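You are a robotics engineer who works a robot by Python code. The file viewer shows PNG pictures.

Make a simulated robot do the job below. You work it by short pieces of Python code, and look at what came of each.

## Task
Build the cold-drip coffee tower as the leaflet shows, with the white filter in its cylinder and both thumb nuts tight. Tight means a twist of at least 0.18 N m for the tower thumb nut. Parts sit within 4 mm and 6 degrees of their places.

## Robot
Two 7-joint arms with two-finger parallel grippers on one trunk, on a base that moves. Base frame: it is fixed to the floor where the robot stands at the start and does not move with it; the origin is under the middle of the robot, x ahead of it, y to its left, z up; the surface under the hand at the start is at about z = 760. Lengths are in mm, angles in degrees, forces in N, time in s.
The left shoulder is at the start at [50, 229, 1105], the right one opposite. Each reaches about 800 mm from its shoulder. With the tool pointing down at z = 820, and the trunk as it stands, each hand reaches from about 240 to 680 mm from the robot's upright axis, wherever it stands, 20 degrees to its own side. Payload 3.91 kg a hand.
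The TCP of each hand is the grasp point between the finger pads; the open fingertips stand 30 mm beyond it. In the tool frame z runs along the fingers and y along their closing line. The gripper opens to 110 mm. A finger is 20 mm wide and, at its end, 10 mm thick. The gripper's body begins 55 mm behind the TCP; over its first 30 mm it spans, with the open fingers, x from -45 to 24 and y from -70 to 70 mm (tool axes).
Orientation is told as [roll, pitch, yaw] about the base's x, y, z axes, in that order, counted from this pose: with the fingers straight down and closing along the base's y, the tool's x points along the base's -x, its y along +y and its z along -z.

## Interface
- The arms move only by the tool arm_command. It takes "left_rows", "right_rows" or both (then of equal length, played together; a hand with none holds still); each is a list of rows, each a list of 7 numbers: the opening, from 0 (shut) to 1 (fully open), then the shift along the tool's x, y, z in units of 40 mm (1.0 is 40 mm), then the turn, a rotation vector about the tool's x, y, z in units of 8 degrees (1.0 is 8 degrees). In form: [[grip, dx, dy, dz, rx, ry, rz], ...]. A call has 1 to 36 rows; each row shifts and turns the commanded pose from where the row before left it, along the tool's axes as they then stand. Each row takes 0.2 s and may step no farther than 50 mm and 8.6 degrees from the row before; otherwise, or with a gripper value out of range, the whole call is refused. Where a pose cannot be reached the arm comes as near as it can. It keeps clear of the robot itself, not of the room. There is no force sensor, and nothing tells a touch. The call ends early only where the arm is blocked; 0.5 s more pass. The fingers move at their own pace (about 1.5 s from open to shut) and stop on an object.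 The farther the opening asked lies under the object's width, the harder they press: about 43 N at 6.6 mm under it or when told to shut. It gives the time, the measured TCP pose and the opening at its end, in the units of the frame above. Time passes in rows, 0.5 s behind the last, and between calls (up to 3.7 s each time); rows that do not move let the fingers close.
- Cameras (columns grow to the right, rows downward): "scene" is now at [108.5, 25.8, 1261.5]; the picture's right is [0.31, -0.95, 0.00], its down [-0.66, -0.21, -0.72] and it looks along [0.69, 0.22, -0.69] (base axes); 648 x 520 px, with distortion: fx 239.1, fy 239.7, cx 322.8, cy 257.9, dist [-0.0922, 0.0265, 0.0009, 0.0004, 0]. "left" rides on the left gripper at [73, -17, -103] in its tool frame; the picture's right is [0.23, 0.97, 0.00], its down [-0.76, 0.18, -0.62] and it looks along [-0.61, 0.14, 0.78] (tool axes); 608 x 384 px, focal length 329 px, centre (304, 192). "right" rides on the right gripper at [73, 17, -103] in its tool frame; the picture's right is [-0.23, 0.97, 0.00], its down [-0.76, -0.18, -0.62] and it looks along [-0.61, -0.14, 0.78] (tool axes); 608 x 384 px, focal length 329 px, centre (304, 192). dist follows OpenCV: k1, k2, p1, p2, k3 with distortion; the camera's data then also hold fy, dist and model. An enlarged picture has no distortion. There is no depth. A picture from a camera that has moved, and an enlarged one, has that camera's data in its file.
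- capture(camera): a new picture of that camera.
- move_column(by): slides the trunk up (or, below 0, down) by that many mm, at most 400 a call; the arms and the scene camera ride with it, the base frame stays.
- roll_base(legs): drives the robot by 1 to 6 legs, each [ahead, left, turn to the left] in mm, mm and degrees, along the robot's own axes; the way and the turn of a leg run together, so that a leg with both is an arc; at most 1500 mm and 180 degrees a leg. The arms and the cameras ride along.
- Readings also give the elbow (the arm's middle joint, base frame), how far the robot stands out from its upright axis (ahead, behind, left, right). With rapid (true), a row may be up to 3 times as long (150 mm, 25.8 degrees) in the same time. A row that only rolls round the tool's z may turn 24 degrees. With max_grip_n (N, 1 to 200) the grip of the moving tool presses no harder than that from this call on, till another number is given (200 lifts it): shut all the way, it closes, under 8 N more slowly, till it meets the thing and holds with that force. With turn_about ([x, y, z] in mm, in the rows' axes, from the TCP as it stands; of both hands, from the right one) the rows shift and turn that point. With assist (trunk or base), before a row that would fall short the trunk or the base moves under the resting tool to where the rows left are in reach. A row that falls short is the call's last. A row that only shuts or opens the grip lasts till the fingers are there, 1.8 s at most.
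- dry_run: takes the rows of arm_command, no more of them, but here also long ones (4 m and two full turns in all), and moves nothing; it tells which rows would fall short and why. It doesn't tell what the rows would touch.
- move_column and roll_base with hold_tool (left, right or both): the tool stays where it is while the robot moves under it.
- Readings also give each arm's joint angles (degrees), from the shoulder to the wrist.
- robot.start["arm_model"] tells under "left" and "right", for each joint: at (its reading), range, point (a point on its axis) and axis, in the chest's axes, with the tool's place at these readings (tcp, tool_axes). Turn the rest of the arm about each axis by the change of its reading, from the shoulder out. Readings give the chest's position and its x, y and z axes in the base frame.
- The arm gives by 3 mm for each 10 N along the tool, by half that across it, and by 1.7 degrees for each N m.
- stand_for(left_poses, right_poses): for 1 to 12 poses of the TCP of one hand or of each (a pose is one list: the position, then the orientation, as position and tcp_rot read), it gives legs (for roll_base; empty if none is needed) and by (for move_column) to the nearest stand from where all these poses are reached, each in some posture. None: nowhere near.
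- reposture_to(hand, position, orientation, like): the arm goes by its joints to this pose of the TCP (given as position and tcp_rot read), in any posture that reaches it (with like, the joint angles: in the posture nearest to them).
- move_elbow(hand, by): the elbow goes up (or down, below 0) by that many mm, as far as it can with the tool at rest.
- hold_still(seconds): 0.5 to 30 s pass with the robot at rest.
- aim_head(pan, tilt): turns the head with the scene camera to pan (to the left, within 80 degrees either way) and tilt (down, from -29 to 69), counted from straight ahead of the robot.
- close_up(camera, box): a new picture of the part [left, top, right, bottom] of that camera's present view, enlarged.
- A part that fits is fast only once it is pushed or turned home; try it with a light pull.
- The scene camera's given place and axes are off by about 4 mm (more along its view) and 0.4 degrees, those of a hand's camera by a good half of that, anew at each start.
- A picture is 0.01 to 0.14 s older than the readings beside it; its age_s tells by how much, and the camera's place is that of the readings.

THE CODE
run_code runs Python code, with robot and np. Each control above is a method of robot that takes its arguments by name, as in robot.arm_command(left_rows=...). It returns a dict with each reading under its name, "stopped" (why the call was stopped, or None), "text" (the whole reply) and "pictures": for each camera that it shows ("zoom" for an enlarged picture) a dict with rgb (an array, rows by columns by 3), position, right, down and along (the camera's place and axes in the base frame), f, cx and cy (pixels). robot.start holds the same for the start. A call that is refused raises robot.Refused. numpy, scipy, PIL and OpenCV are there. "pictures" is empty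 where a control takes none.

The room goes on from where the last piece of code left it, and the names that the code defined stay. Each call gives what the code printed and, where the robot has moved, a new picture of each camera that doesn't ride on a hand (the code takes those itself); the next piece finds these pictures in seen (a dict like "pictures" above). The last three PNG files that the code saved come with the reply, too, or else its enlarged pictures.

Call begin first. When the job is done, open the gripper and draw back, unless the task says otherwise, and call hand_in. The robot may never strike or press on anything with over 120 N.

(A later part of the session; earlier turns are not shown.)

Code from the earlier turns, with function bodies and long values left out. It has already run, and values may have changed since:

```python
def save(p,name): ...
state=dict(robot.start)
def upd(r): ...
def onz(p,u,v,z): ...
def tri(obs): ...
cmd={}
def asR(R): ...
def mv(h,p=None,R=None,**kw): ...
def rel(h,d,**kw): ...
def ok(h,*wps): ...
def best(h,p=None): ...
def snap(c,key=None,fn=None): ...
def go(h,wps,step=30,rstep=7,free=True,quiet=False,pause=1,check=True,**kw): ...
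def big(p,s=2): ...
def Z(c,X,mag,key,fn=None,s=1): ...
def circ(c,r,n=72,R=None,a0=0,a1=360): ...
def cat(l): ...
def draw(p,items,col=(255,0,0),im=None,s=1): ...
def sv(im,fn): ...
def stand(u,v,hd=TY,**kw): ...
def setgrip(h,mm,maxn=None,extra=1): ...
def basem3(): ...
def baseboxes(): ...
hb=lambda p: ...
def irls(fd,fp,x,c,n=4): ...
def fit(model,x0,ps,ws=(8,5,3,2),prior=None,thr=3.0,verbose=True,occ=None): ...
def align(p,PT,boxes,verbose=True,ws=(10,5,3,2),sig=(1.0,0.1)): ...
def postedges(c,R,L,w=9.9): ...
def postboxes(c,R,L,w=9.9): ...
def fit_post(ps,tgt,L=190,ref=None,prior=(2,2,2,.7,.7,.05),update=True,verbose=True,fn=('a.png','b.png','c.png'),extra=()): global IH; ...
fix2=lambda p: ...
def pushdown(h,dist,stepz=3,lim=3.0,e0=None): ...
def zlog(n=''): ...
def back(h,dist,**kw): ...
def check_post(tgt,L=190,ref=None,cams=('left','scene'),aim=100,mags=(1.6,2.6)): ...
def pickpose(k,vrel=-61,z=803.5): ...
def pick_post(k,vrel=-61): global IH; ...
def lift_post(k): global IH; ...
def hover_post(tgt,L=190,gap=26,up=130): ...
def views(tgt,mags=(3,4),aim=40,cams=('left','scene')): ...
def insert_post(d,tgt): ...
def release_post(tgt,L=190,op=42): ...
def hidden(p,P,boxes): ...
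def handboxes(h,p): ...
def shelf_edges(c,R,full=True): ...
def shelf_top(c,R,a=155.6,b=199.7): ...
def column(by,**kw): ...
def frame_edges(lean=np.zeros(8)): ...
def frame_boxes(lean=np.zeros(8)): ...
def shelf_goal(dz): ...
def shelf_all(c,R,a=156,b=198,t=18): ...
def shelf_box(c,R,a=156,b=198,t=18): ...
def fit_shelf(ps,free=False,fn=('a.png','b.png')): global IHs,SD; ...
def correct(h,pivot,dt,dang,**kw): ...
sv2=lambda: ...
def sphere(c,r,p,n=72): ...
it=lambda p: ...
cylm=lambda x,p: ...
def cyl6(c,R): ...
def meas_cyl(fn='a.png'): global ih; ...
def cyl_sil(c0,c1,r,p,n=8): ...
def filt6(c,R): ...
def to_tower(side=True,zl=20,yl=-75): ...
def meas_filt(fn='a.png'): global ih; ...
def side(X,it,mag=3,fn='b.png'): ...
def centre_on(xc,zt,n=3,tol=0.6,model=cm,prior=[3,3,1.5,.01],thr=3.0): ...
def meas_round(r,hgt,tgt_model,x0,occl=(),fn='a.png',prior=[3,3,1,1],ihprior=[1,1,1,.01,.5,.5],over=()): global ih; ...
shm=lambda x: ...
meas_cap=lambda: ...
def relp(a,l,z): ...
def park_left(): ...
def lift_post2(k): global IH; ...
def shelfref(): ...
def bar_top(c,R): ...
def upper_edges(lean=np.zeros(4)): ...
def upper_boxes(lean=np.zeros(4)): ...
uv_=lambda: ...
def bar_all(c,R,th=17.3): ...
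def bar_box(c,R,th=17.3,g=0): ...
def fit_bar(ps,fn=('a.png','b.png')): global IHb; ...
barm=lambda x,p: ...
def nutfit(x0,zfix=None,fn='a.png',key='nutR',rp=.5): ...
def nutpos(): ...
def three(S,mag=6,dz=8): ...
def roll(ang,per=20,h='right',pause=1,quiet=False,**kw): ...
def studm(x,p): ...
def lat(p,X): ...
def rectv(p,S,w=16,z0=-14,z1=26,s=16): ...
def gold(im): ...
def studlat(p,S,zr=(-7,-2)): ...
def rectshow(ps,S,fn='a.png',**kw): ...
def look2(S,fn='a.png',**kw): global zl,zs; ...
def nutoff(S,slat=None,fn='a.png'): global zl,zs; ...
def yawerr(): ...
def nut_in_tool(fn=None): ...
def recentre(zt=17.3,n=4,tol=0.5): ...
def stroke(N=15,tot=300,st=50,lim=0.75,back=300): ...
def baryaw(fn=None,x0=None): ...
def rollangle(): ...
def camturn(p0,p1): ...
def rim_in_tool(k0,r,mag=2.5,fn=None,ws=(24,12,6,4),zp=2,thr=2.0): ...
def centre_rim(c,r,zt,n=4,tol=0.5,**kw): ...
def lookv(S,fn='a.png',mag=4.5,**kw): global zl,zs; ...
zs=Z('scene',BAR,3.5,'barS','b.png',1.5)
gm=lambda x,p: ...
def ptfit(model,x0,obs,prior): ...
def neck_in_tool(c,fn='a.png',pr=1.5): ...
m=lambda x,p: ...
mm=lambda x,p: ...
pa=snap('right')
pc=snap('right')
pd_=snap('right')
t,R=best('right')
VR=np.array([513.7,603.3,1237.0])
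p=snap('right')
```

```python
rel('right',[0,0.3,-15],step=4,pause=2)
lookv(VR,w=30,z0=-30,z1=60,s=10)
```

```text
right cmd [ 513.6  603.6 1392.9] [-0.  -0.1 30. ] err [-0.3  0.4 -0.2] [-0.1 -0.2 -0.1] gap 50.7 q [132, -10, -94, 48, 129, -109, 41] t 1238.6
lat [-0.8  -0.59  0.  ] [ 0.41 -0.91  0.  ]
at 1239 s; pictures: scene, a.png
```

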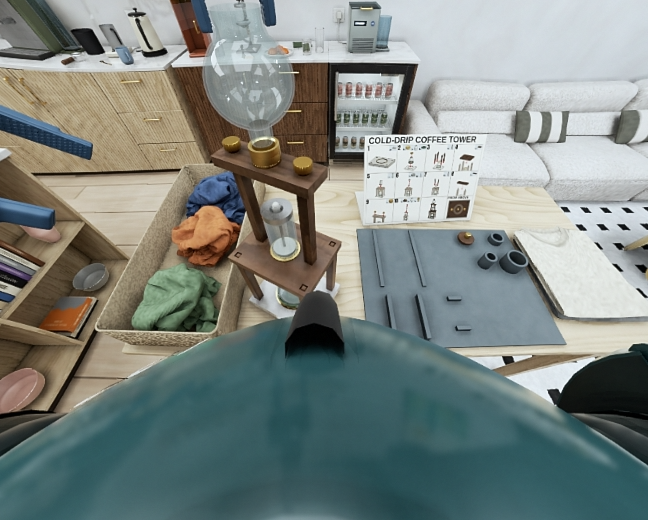

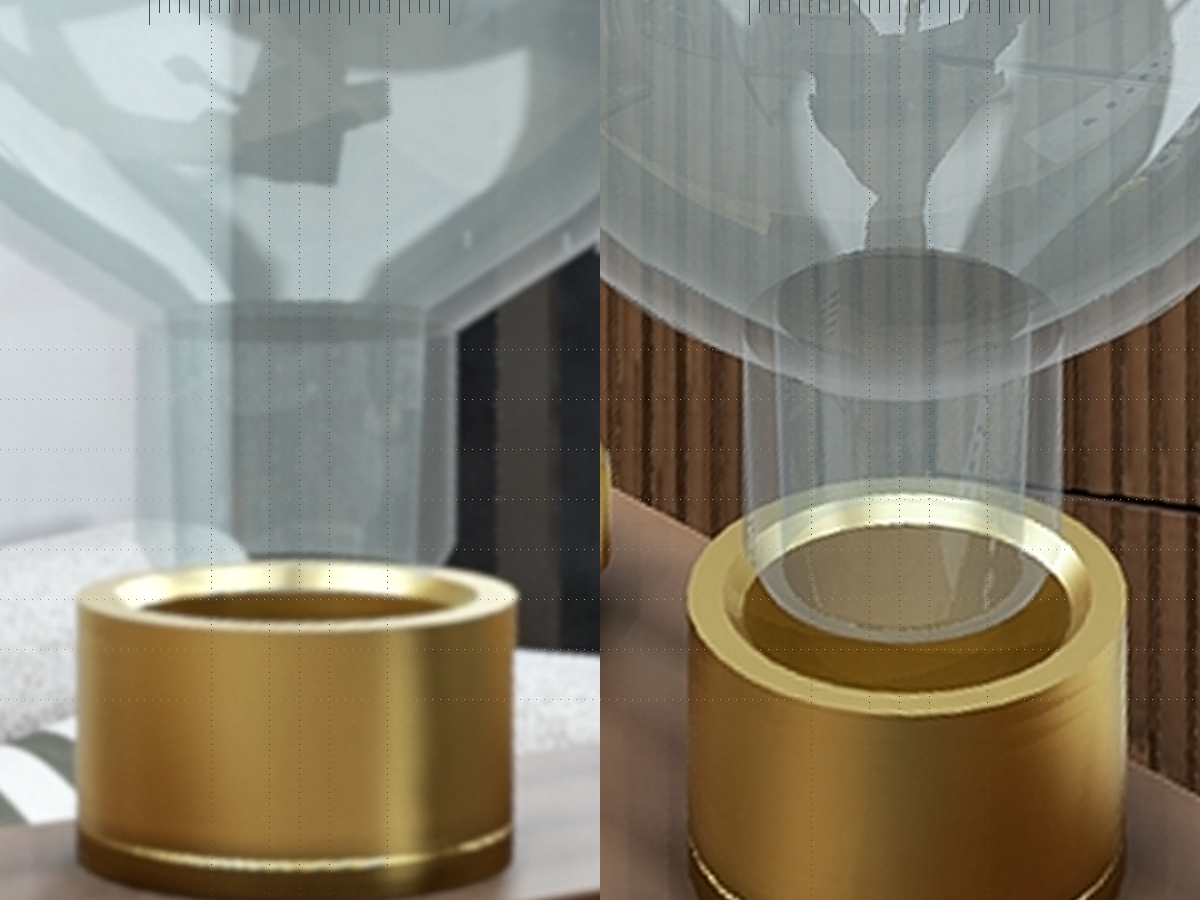

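```python
dn=pushdown('right',32,stepz=2.2,lim=2.4,e0=0)
lookv(VR,w=30,z0=-30,z1=60,s=10)
p=snap('right'); save(big(p,2),'c.png')
```

```text
down 2.2 err [0.2 0.2 0.4] [-0.1 -0.1 -0. ]
down 4.4 err [-0.5 -0.9  0.5] [-0.  -0.1 -0. ]
down 6.6 err [-1.  -0.6  0.3] [-0.  -0.2  0.1]
down 8.8 err [-0.5  0.2 -0.7] [-0.1 -0.1  0. ]
down 11.0 err [-0.9  0.4 -0.5] [-0.1 -0.1  0.1]
down 13.2 err [0.1 0.2 0.1] [-0.1 -0.1  0.1]
down 15.4 err [-0.5 -0.6  0.1] [ 0.1 -0.2  0. ]
down 17.6 err [ 0.2 -0.3  0.1] [-0.1 -0.2  0. ]
down 19.8 err [-0.5 -0.5 -0.2] [-0.  -0.1 -0. ]
down 22.0 err [-0.8  0.1  0.2] [-0.  -0.1  0. ]
down 24.2 err [-0.3 -0.2 -0.1] [-0.  -0.1  0. ]
down 26.4 err [-0.3 -1.7  2.3] [ 0.  -0.1  0. ]
down 28.6 err [-0.6 -2.   4. ] [ 0.  -0.3  0. ]
lat [-0.8 -0.6  0. ] [ 0.41 -0.91  0.  ]
at 1248 s; pictures: scene, a.png, c.png
```

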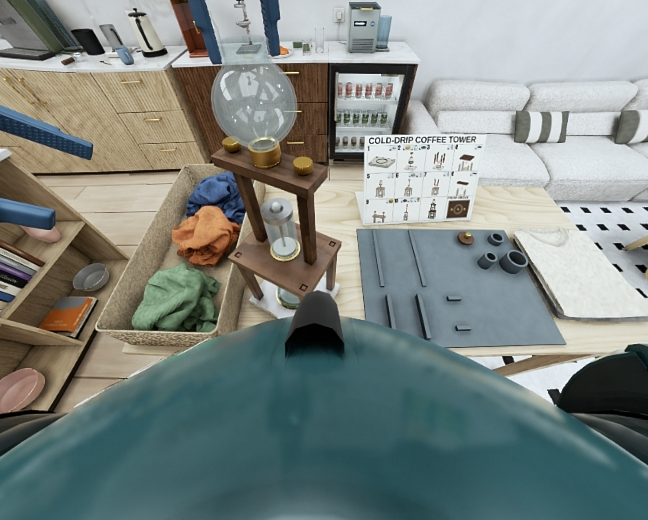

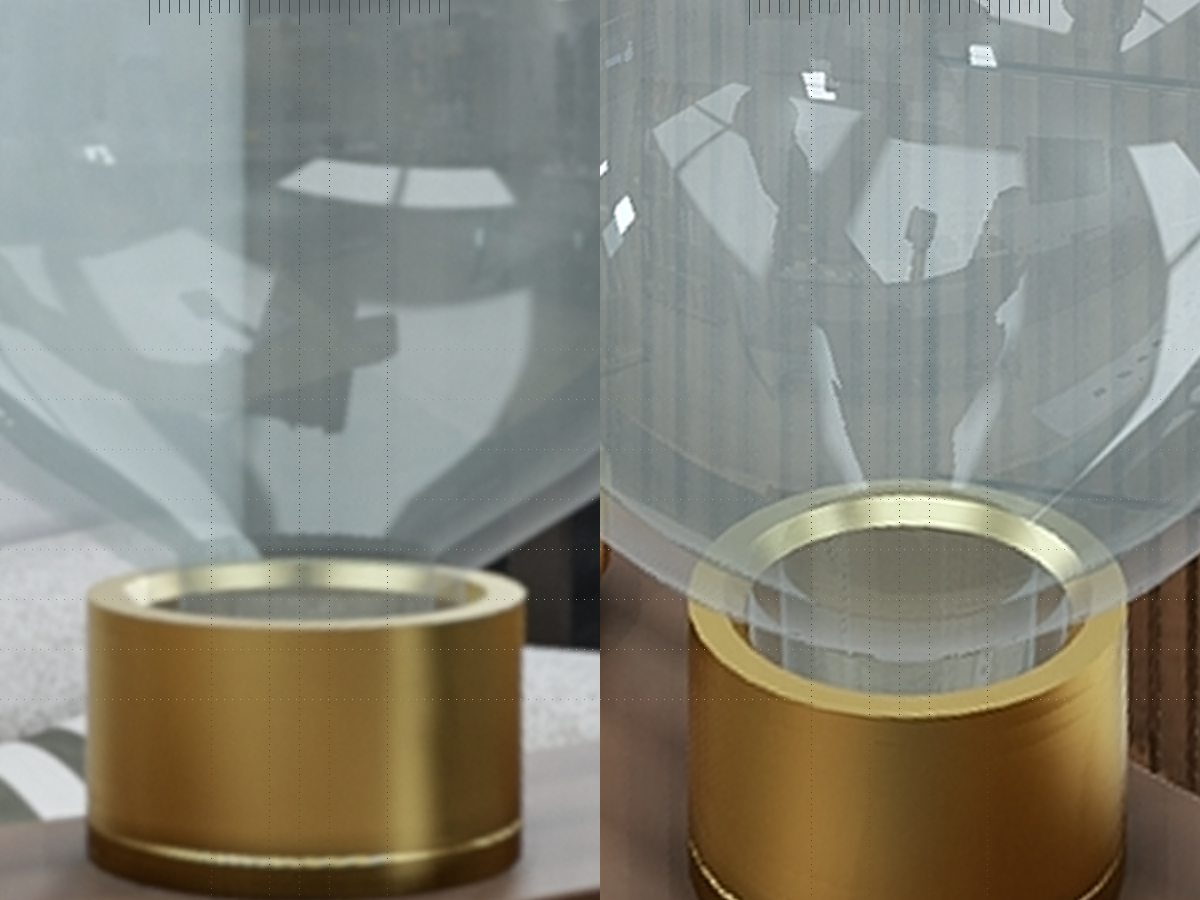

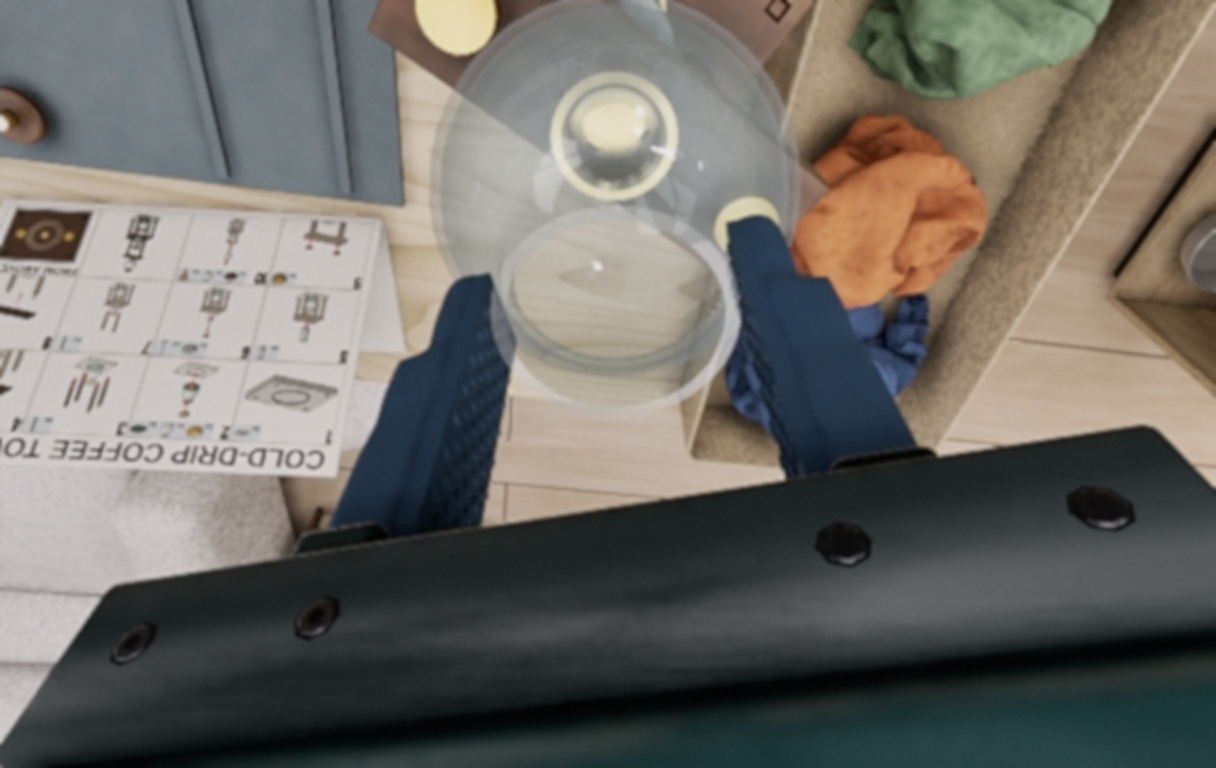

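```python
rel('right',[0,0,3.3],free=False,step=2)
setgrip('right',74,200)
rel('right',[0,0,45],step=8)
GT=np.array([513.6,603.3,1353.5])
zl=Z('left',GT-[0,0,60],1.8,'gL','a.png',1.5)
zr=Z('right',GT,2,'gR','b.png',1.5)
print(best('right')[0])
```

```text
right cmd [ 513.5  603.7 1367.5] [-0.1 -0.1 30. ] err [-0.3 -2.1  0.8] [-0.1 -0.1  0.1] gap 50.7 q [130, -7, -95, 54, 129, -105, 44] t 1248.9
right cmd [ 513.5  603.7 1367.5] [-0.1 -0.1 30. ] err [ 0.  -2.4 -0.2] [-0.  -0.2  0.1] gap 73.7 q [130, -7, -95, 54, 129, -104, 44] t 1249.9
right cmd [ 513.5  603.7 1412.5] [-0.1 -0.1 30. ] err [ 0.1 -1.1 -0.3] [-0.1 -0.2  0.1] gap 73.7 q [133, -12, -93, 41, 128, -112, 39] t 1251.4
[ 513.59  602.63 1412.22]
at 1251 s; pictures: scene, a.png, b.png
```

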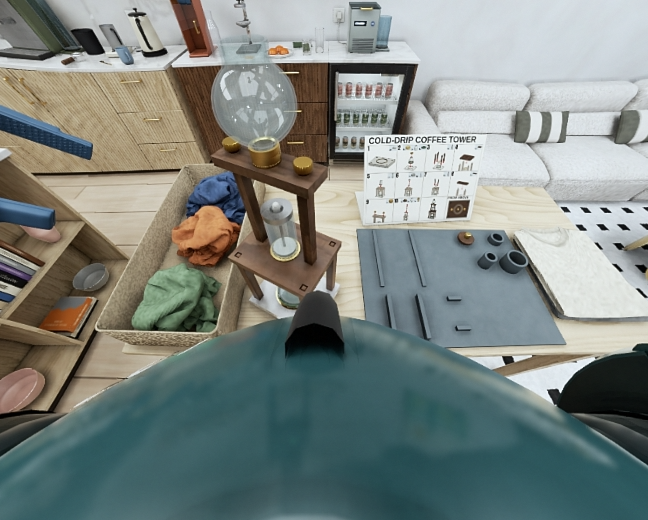

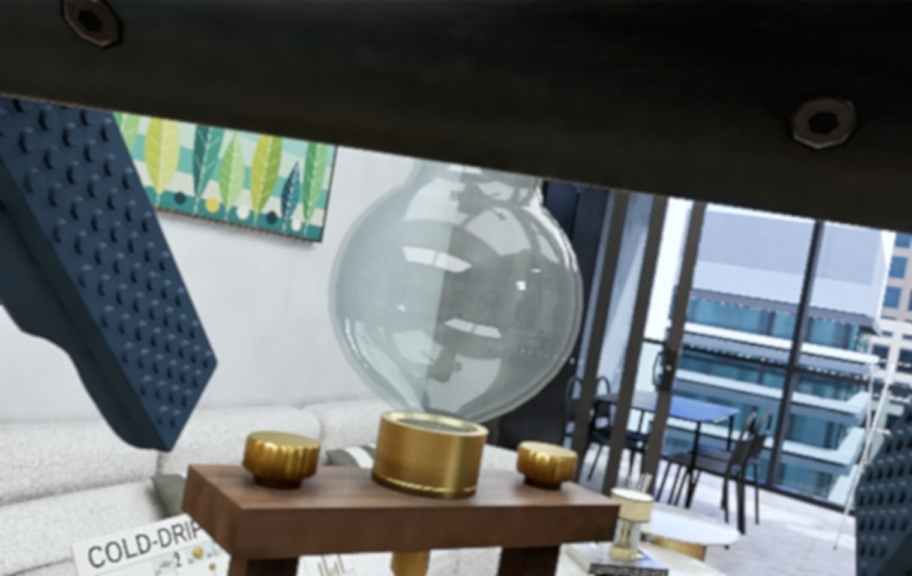

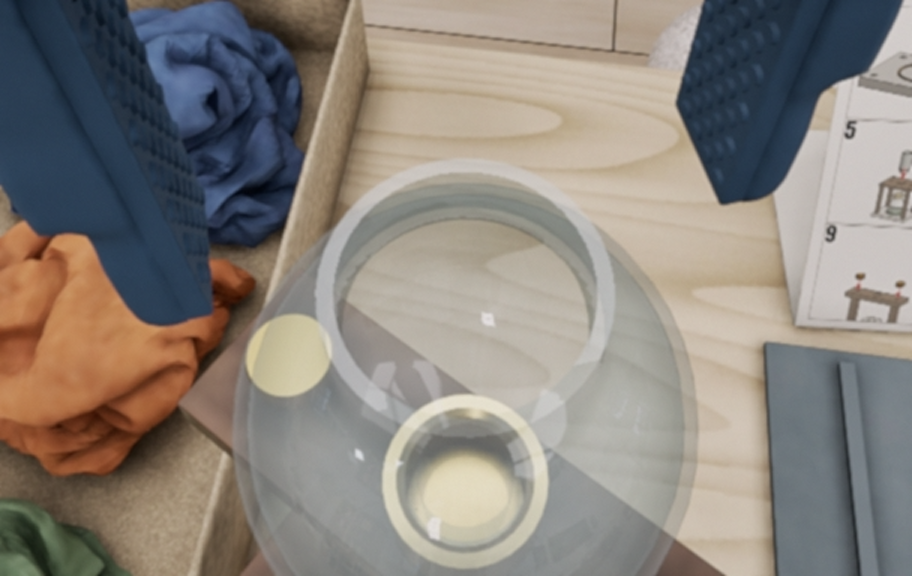

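```python
x=fit(lambda x,p:cat([circ(x[:3],25.6,72),circ(x[:3],23.1,72)]),onz(zr,466,300,1353.5),[zr],prior=[2,2,1],ws=(8,5,3),thr=0.8); GT=x.copy()
sv(draw(zr,[circ(x,25.6,36),circ(x,23.1,36)]),'b.png')
print(ok('right',([513.6,603.3,1425],asR([0,0,30]))))
mv('right',[545,475,1412],[0,0,30],step=20)
mv('right',[545,475,1310],[0,0,30],step=20)
mv('left',[330,900,1280],[0,-35,-58])
park_left()
stand(250,110)
L=np.array([809,63.5,804.5])
mv('right',[730,100,1200],[0,0,20])
column(-110)
setgrip('right',42,200)
go('right',[(L+[0,0,200],[0,0,20]),(L+[0,0,60],None)],step=25)
zr=Z('right',L-[0,0,15],2.5,'lidR','a.png',1.5); zs=Z('scene',L-[0,0,15],6,'lidS','c.png',1.5)
```

```text
fit [ 511.3   601.31 1353.88] n [88] med 1.32 inl 0.39
True
right cmd [ 545.  475. 1412.] [ 0.  0. 30.] err [ 0.7 -1.8 -0.3] [-0.   0.   0.1] gap 73.7 q [134, 13, -96, 66, 129, -110, 37] t 1253.4
right cmd [ 545.  475. 1310.] [ 0.  0. 30.] err [ 0.4 -1.6 -1.1] [-0.1 -0.   0. ] gap 73.7 q [127, 19, -99, 84, 124, -97, 44] t 1255.0
left cmd [ 330.  900. 1280.] [  0. -35. -58.] err [-0.8 -0.4  0.3] [-0.2 -0.2  0.1] gap 109.8 q [68, 110, -43, 112, 137, -91, -54] t 1256.3
left cmd [ 165.  1110.8 1213.3] [  0. -15. -50.] err [ 0.9 -2.  -1.4] [0. 0. 0.] gap 109.8 q [68, 124, -63, 86, 117, -101, -92] t 1258.9
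left elbow uv [  85.01  927.3  1340.8 ] wrist [ 312.99 1110.72 1395.98]
[231.1, 151.7, 9.2] [229.0, 150.0, 1272.7] [480.0, 295.0, 739.0, 376.0] None
stand uv [ 249.8   111.98 1272.7 ]
right cmd [ 730.  100. 1200.] [ 0.  0. 20.] err [0.7 1.9 1. ] [ 0.1 -0.1  0.1] gap 73.7 q [117, 30, -107, 89, 113, -87, 45] t 1264.8
[228.6, 151.6, 1165.7] [-383.0, 120.0]
right cmd [ 730.1  101.9 1090.4] [-0.  -0.1 20.1] err [ 0.  -0.1  0. ] [0. 0. 0.] gap 42.0 q [117, 29, -108, 89, 114, -87, 44] t 1268.2
right cmd [809.   63.5 864.5] [ 0.  0. 20.] err [-0.4 -0.8 -0.4] [0.1 0.  0.1] gap 42.0 q [93, 26, -116, 70, 101, -68, 30] t 1270.8
at 1271 s; pictures: scene, b.png, a.png, c.png
```

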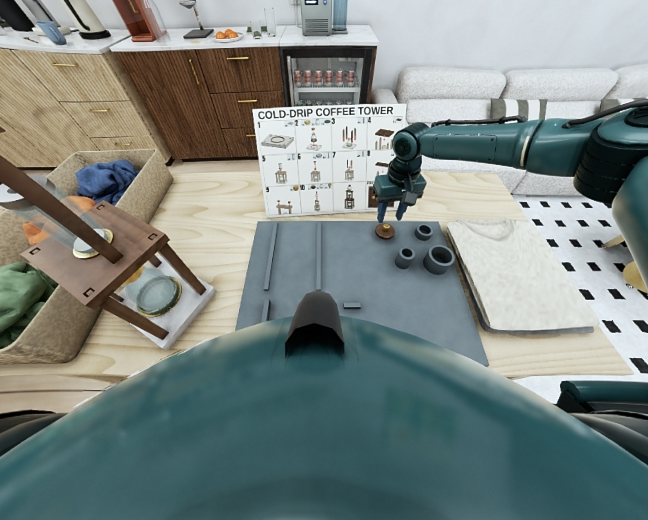

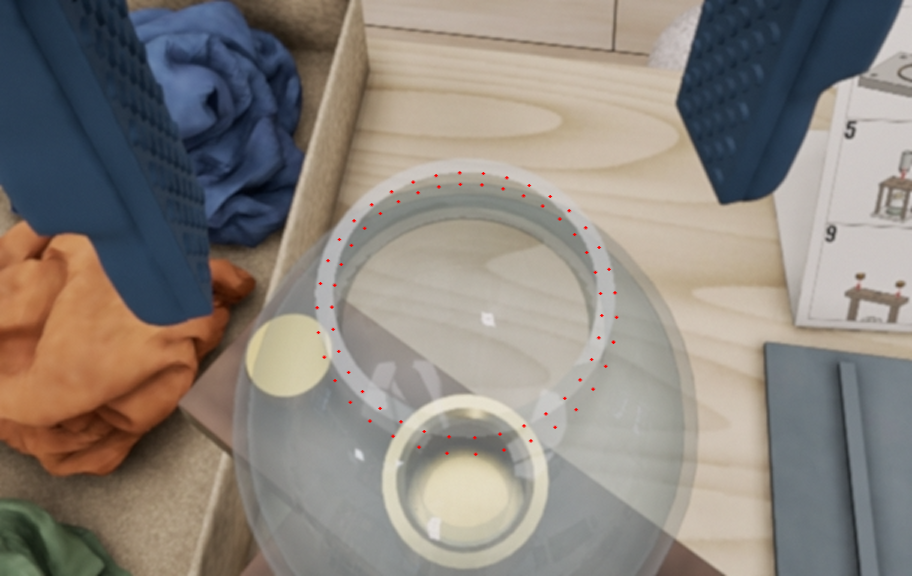

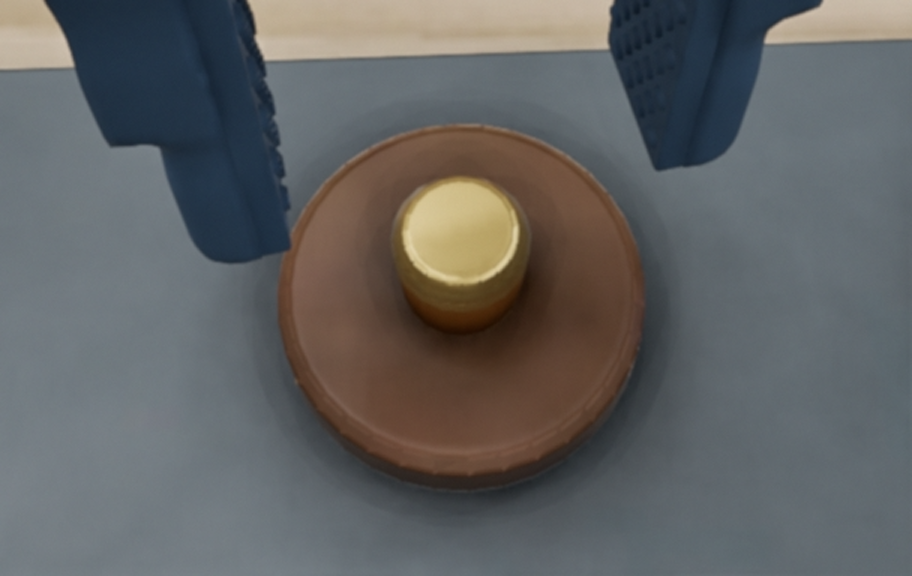

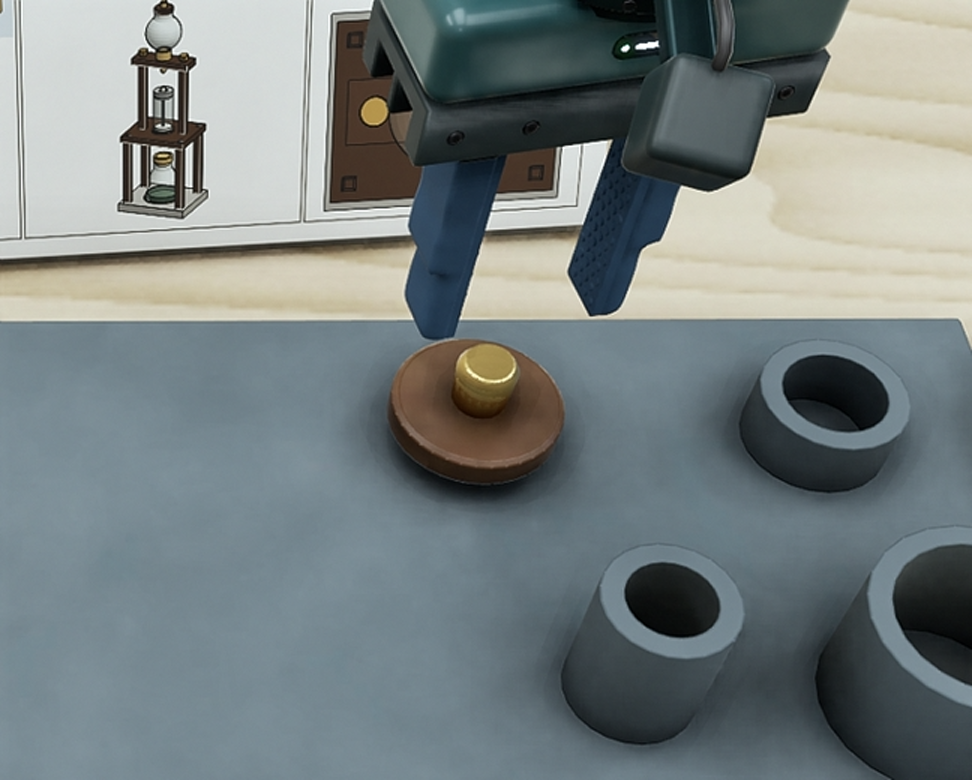

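```python
X,_=tri([(zr,461,232),(zs,488,365)]); print(X,_)
lm=lambda x,p: cat([circ(x[:3],x[3],36),circ([x[0],x[1],x[4]],x[5],72)])
xl=fit(lm,np.r_[X,8.3,X[2]-17,28],[zr,zs],prior=[2,2,2,1,3,2],ws=(10,6,4,3),thr=1.5)
its=[circ(xl[:3],xl[3],24),circ([xl[0],xl[1],xl[4]],xl[5],48),circ([xl[0],xl[1],xl[4]-8],xl[5],48),circ([xl[0],xl[1],xl[4]],9,24)]
sv(draw(zr,its),'a.png'); sv(draw(zs,its),'b.png')
```

```text
[811.11  62.78 803.64] [0.39, 0.39]
fit [810.9   62.83 804.66   7.89 786.36  27.71] n [96, 98] med 0.68 inl 0.62
at 1271 s; pictures: a.png, b.png
```

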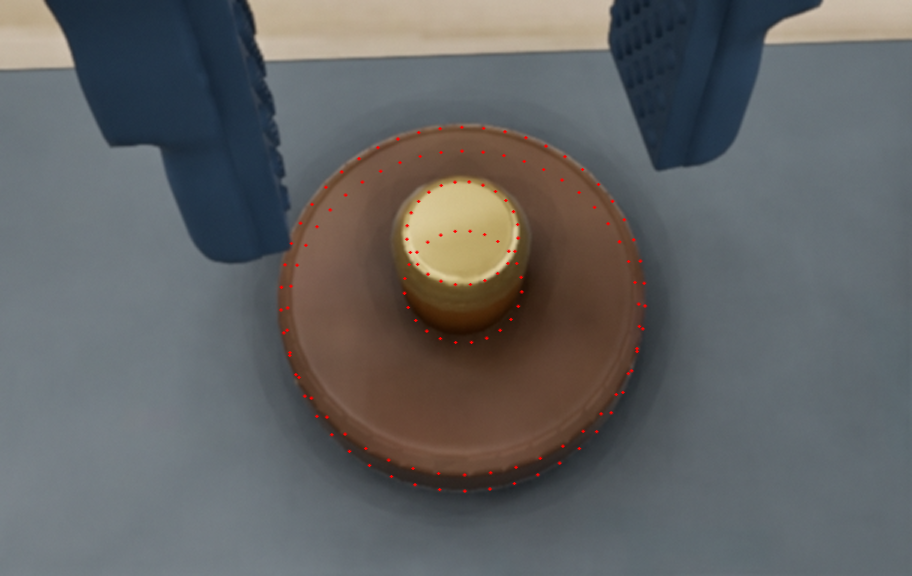

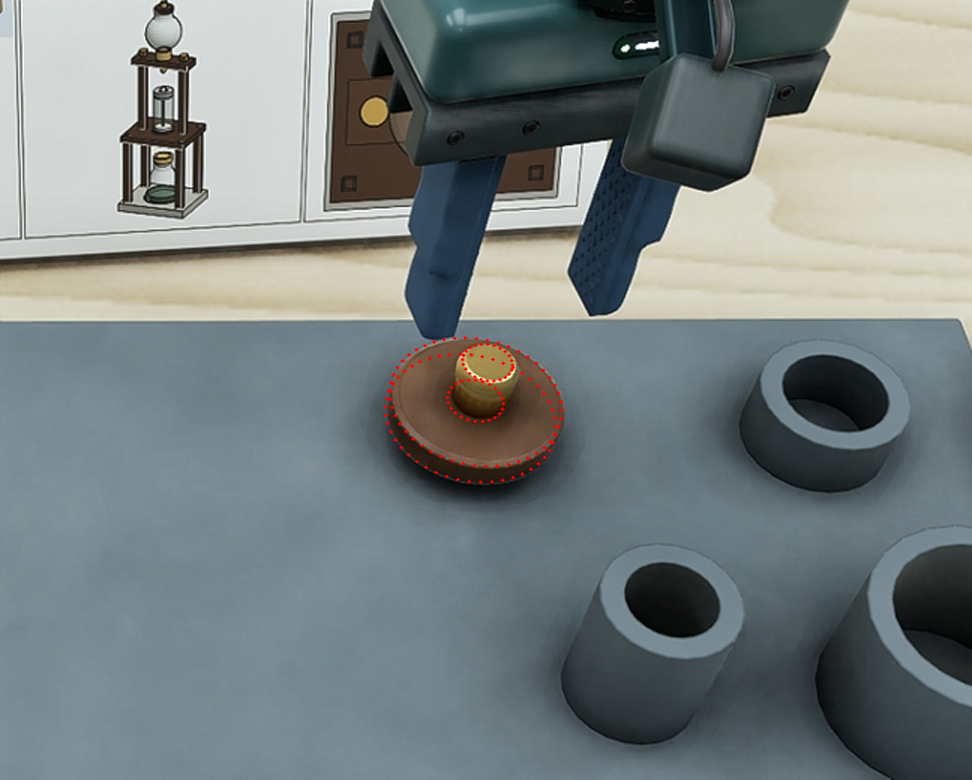

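```python
c=xl[:3].copy()
mv('right',c+[0,0,33],step=12)
mv('right',c+[0,0,17.5],step=5,pause=2)
def lid_in_tool(c,fn='a.png'):
    z=Z('right',c-[0,0,10],2.2,'lidR',None,1.5); t,R=z['tool']
    m=lambda x,p: cat([circ(x[:3],7.9,36),circ(x[:3]-[0,0,18.3],27.7,72)])
    x=fit(m,c,[z],prior=[2,2,.7],ws=(14,8,4),thr=1.5,verbose=False); k=R.T@(x-t); print('lid in tool',k.round(2),x.round(1))
    sv(draw(z,[m(x,z)]),fn); return k,x
for i in range(3):
    k,c=lid_in_tool(c)
    if abs(k[1])<0.6 and abs(k[0])<1 and abs(k[2]-17.2)<1: break
    rel('right',cmd['right'][1]@(k-[0,0,17.2])*0.6,free=False,pause=2,quiet=True)
setgrip('right',26,25,0); setgrip('right',0,25,1)
k,c=lid_in_tool(c)
rel('right',[0,0,30],step=6)
t,R=best('right'); k,c=lid_in_tool(t+R@k,'b.png'); IHl=k.copy()
zs=Z('scene',c-[0,0,15],6,'lidS','c.png',1.5)
```

```text
right cmd [810.9  62.8 837.7] [ 0.   0.  20.1] err [-0.9  0.4  0.2] [0.1 0.  0. ] gap 42.0 q [89, 25, -116, 67, 100, -66, 30] t 1271.8
right cmd [810.9  62.8 822.2] [ 0.1  0.  20.1] err [ 0.6 -0.8  1.2] [ 0. -0.  0.] gap 42.0 q [87, 24, -117, 65, 100, -64, 29] t 1273.1
lid in tool [ 0.12  0.13 18.84] [811.1  62.1 804.6]
lid in tool [ 0.23  0.4  17.5 ] [810.6  61.8 804.2]
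right cmd [811.   62.6 821.5] [ 0.1 -0.  20.1] err [ 0.2 -1.   0.2] [-0.   0.  -0.1] gap 25.9 q [87, 24, -117, 65, 100, -64, 29] t 1274.6
right cmd [811.   62.6 821.5] [ 0.1 -0.  20.1] err [ 0.2 -0.9  0.2] [-0.   0.  -0.1] gap 17.9 q [87, 24, -117, 65, 100, -64, 29] t 1275.6
lid in tool [ 0.34 -0.02 17.16] [810.6  61.5 804.6]
right cmd [811.   62.6 851.5] [ 0.1 -0.  20.1] err [ 1.3 -0.1 -0. ] [ 0.  -0.  -0.1] gap 17.9 q [90, 25, -115, 68, 100, -66, 30] t 1277.1
lid in tool [ 0.42  0.06 16.8 ] [811.4  62.5 834.6]
at 1277 s; pictures: scene, a.png, b.png, c.png
```

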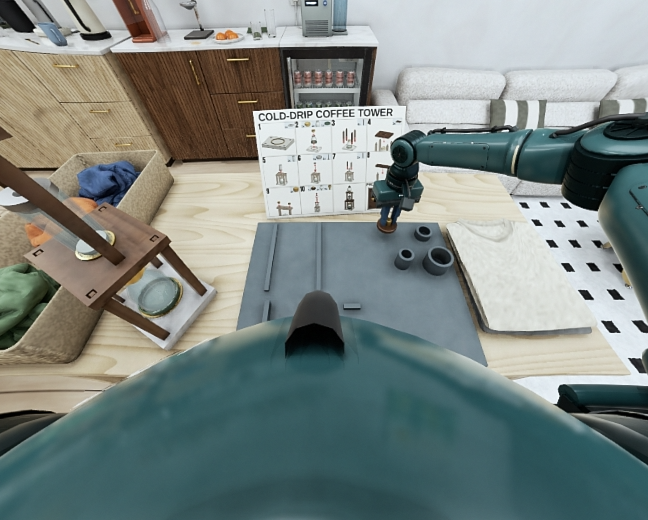

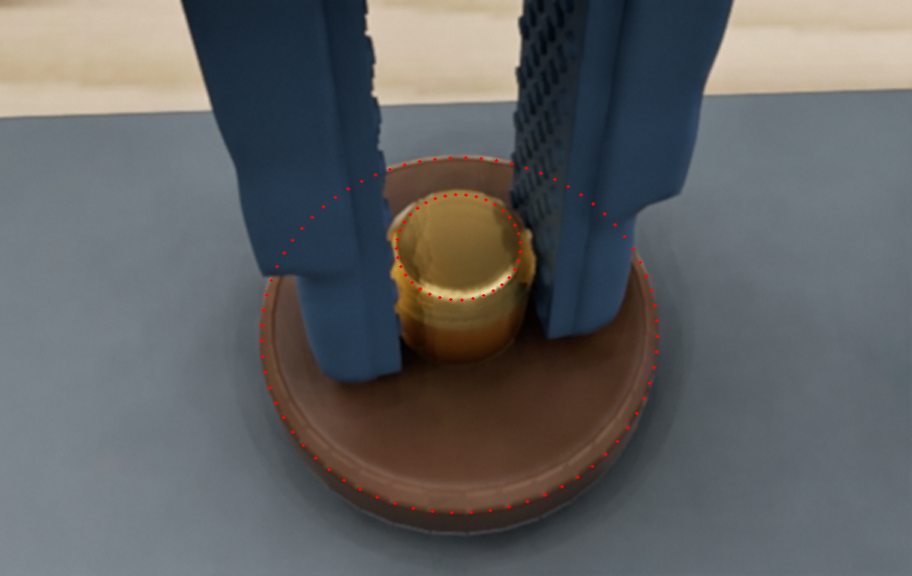

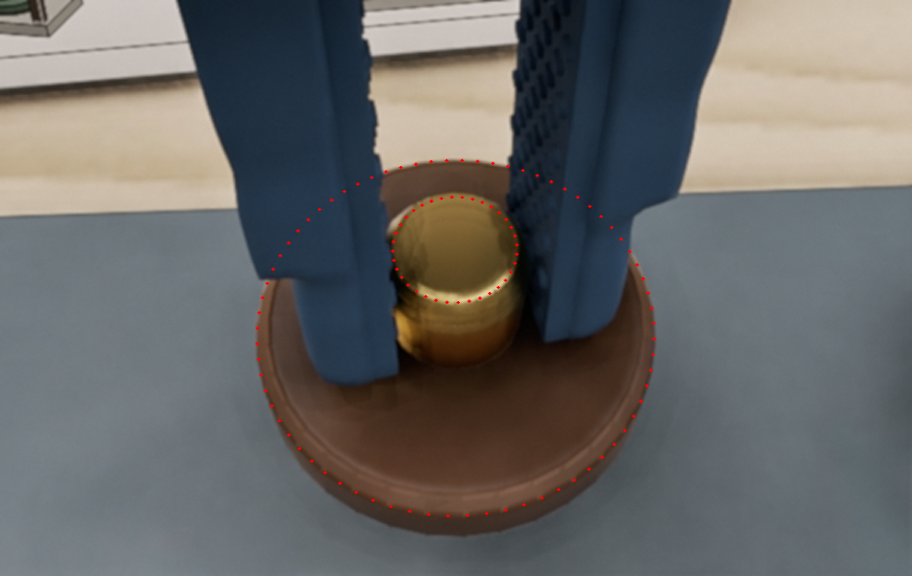

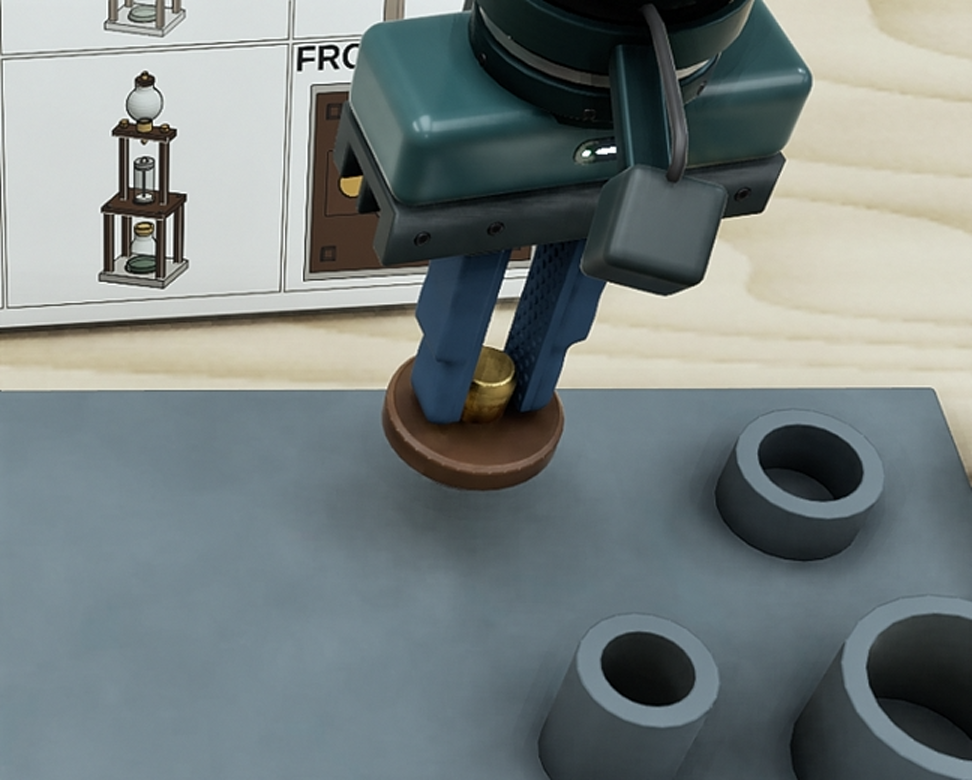

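```python
go('right',[(cmd['right'][0]+[0,0,120],None),([720,110,1200],[0,0,30]),([665,165,1308],[0,0,30])],step=22)
column(112)
print(cmd['right'][0],state['right_joint angles'],state['right_finger_gap'])
stand(180,430)
print(cmd['right'][0],state['right_finger_gap'],state['chest position'])
upd(robot.aim_head(pan=10,tilt=30))
mv('left',[330,900,1280],[0,-35,-58])
print(ok('left',([350,810,1375],asR([0,-50,-65]))))
```

```text
right cmd [ 665.  165. 1308.] [ 0.  0. 30.] err [ 0.  -0.6 -0.7] [-0.   0.1 -0.2] gap 17.9 q [134, 12, -95, 64, 128, -112, 37] t 1282.6
[229.3, 150.5, 1274.4] [-495.0, 8.0]
[ 665.98  164.87 1419.48] [134.8, 12.3, -96.6, 63.8, 129.2, -111.4, 36.0] 17.9
[108.5, 448.3, 9.3] [108.7, 447.3, 1274.5] [482.0, 295.0, 739.0, 343.0] None
stand uv [ 177.93  424.54 1274.5 ]
[ 544.8   463.93 1419.6 ] 17.9 [107.8, 448.9, 1274.0]
left cmd [ 330.  900. 1280.] [  0. -35. -58.] err [ 0.3 -0.3  0.5] [-0.   0.2  0. ] gap 109.8 q [69, 109, -43, 110, 136, -92, -53] t 1293.0
True
at 1293 s; pictures: scene
```

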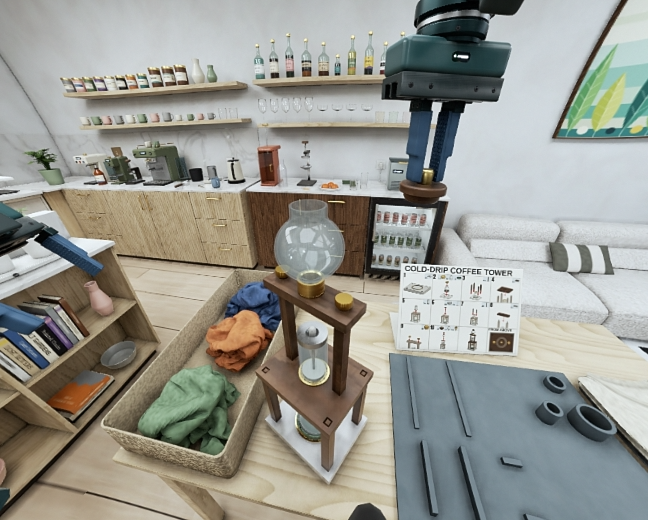

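```python
mv('left',[350,810,1375],[0,-50,-65])
GT=np.array([513.6,603.0,1353.5])
mv('right',[522,545,1420],[0,0,30],step=15)
def lookg(S,fn='a.png'):
    global zl,zs
    zl=Z('left',S+[0,0,8],3.6,'leftN',None,1.5); zs=Z('scene',S+[0,0,8],5,'sceneN',None,1.5)
    rectshow([zl,zs],S,fn,w=34,z0=-35,z1=50,s=10); print('lat',lat(zl,S).round(2),lat(zs,S).round(2))
lookg(GT,'b.png')
t,R=best('right'); print('plug bottom z',(t+R@IHl)[2]-36)
mv('right',[GT[0],GT[1],1420],[0,0,30],step=8,pause=2)
lookg(GT)
```

```text
left cmd [ 350.  810. 1375.] [  0. -50. -65.] err [-1.3  2.   1.2] [ 0.1 -0.1 -0.2] gap 109.8 q [72, 92, -26, 110, 145, -93, -34] t 1294.5
right cmd [ 522.  545. 1420.] [ 0.  0. 30.] err [-0.5 -0.5  0.7] [ 0.1  0.1 -0.2] gap 17.9 q [135, -2, -95, 52, 131, -111, 39] t 1296.2
lat [-0.81 -0.59  0.  ] [ 0.39 -0.92  0.  ]
plug bottom z 1367.876211466424
right cmd [ 513.6  603.  1420. ] [ 0.  0. 30.] err [ 0.6 -0.6 -0.2] [ 0.1  0.1 -0.2] gap 17.9 q [133, -16, -94, 34, 129, -115, 36] t 1298.3
lat [-0.81 -0.59  0.  ] [ 0.39 -0.92  0.  ]
at 1298 s; pictures: scene, b.png, a.png
```

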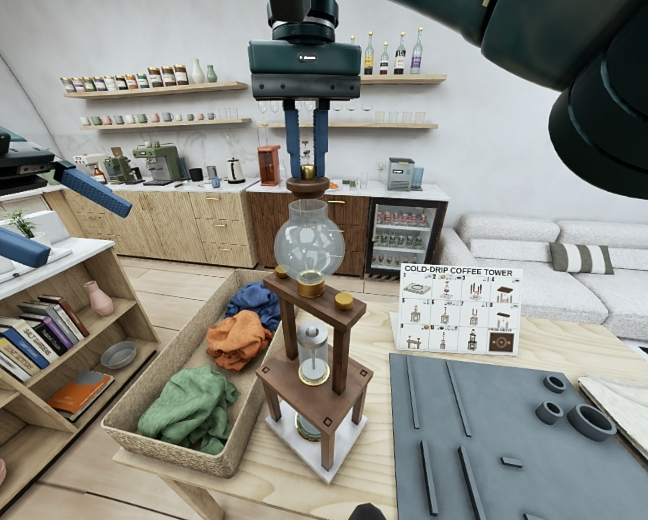

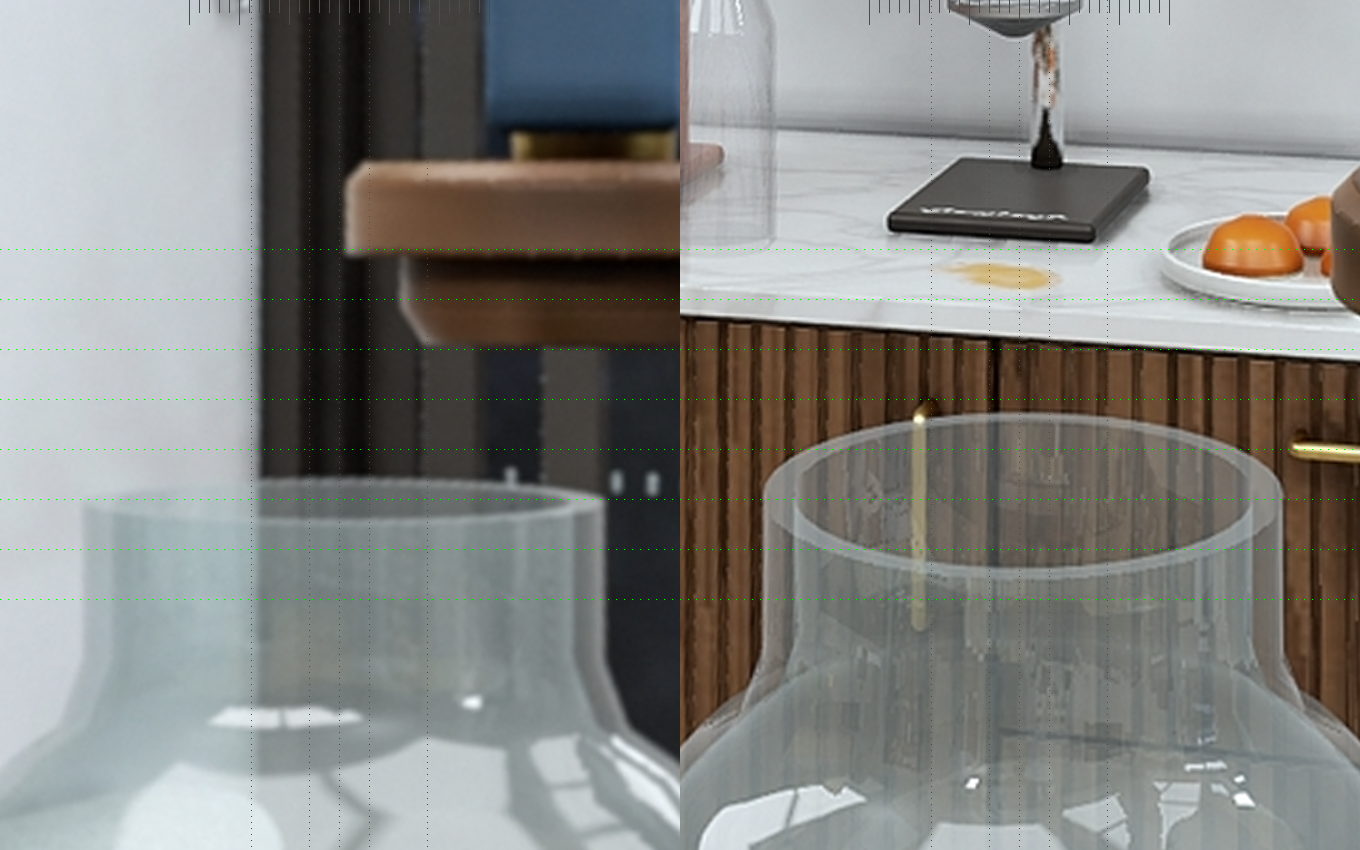

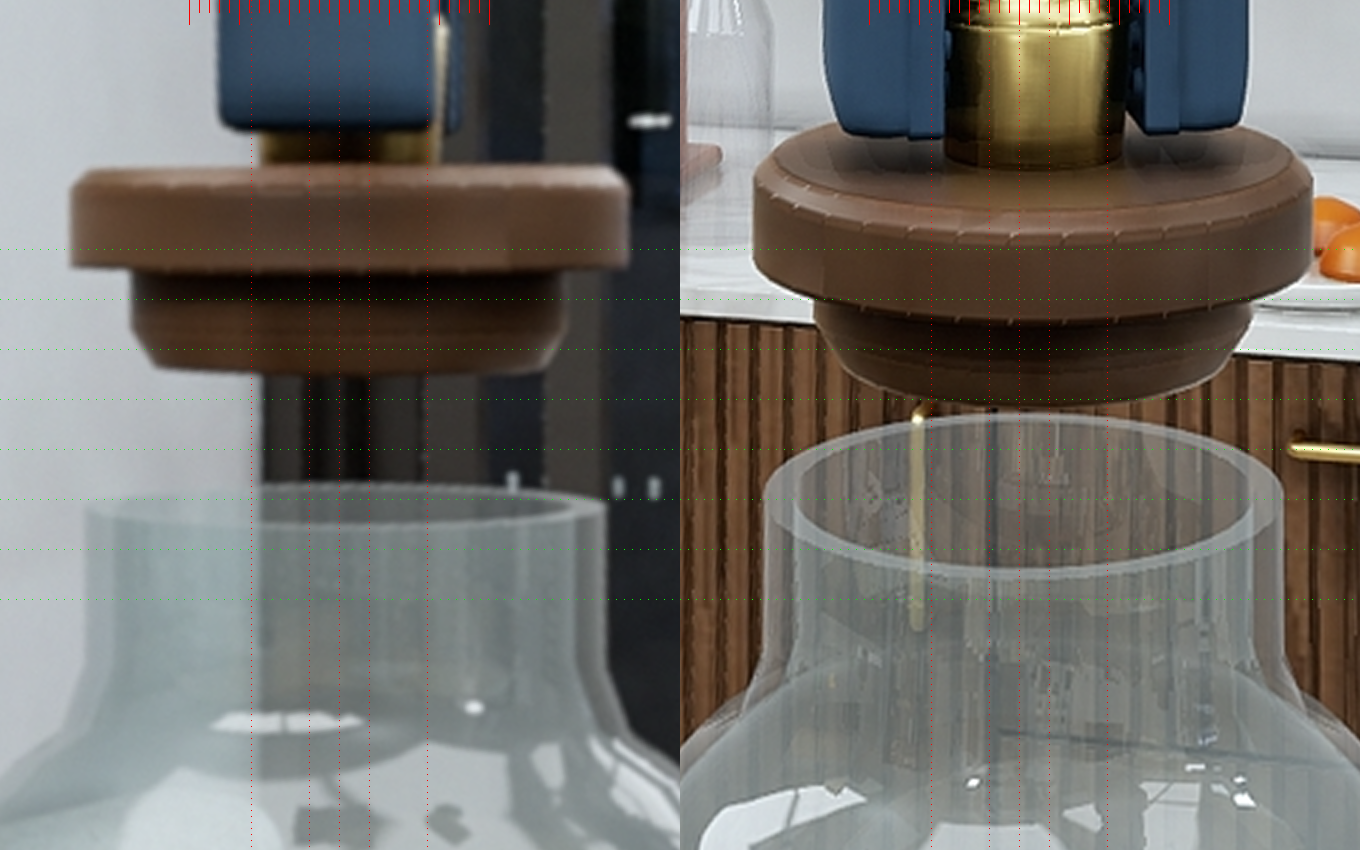

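```python
rel('right',[-0.1,0.7,-11.5],step=3,pause=2)
lookg(GT)
```

```text
right cmd [ 513.7  603.5 1408.4] [ 0.   0.  29.9] err [0.1 1.4 0.3] [ 0.   0.  -0.1] gap 17.9 q [132, -14, -94, 38, 128, -113, 38] t 1299.5
lat [-0.81 -0.59  0.  ] [ 0.39 -0.92  0.  ]
at 1300 s; pictures: scene, a.png
```

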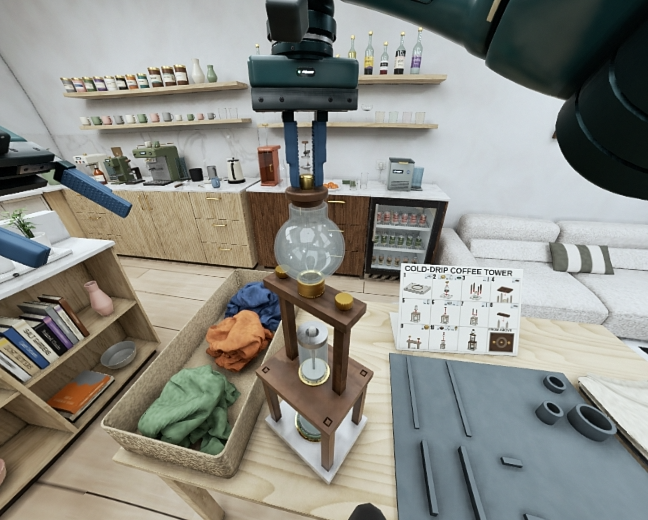

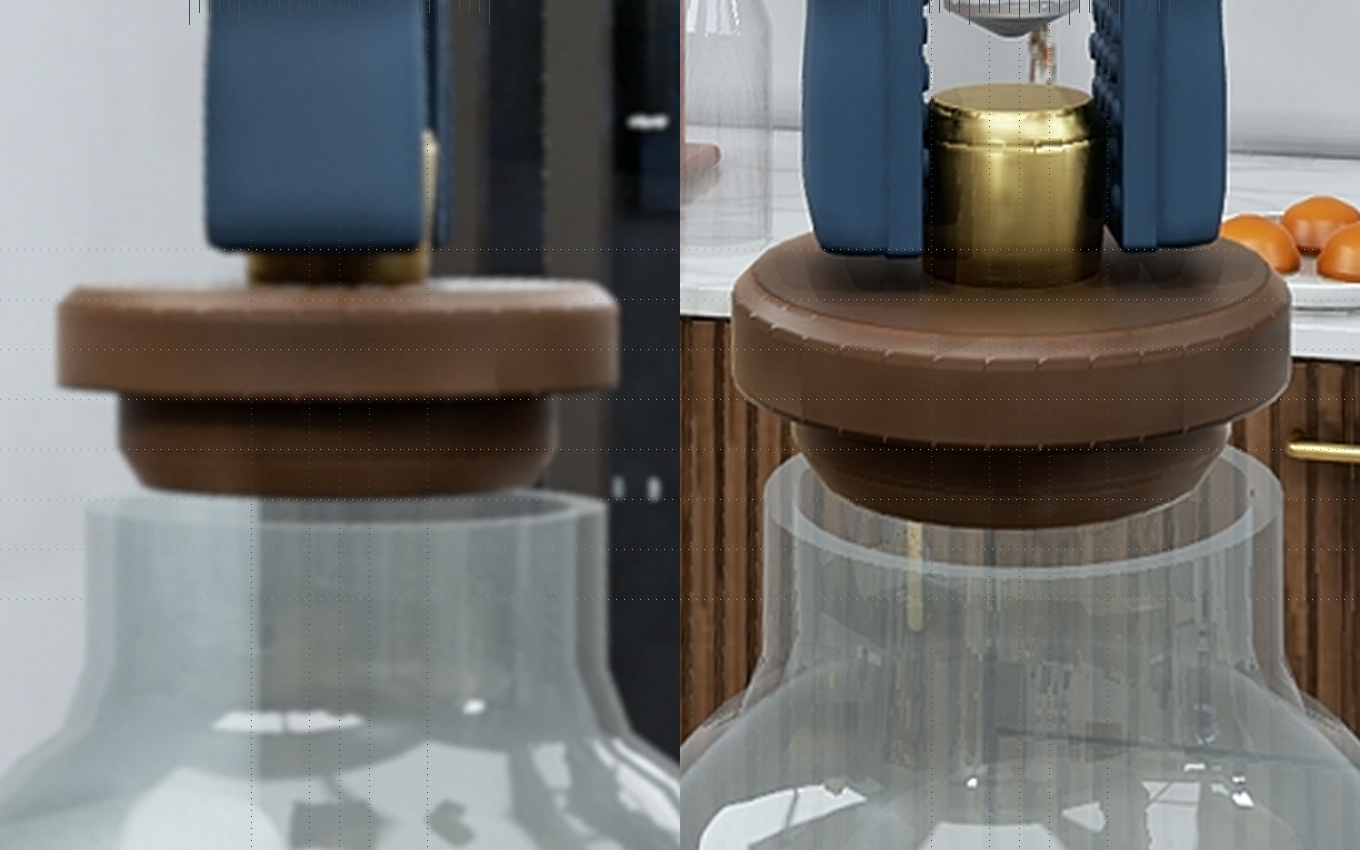

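```python
rel('right',[0,-0.6,-1],free=False,quiet=True)
dn=pushdown('right',15,stepz=1.9,lim=1.8,e0=0)
lookg(GT)
```

```text
down 1.9 err [-0.3  0.7  0. ] [ 0.   0.  -0.1]
down 3.8 err [ 0.7  0.7 -0.5] [ 0.   0.  -0.1]
down 5.7 err [ 0.6  0.5 -0.8] [ 0.   0.1 -0.1]
down 7.6 err [ 0.2  0.6 -0.3] [-0.   0.  -0.1]
down 9.5 err [ 0.7  0.2 -0. ] [-0.   0.1 -0.1]
down 11.4 err [ 0.6 -0.2  0.5] [ 0.2 -0.  -0. ]
down 13.3 err [ 0.1 -0.1  2.3] [ 0.2 -0.1 -0.1]
lat [-0.81 -0.59  0.  ] [ 0.39 -0.92  0.  ]
at 1304 s; pictures: scene, a.png
```

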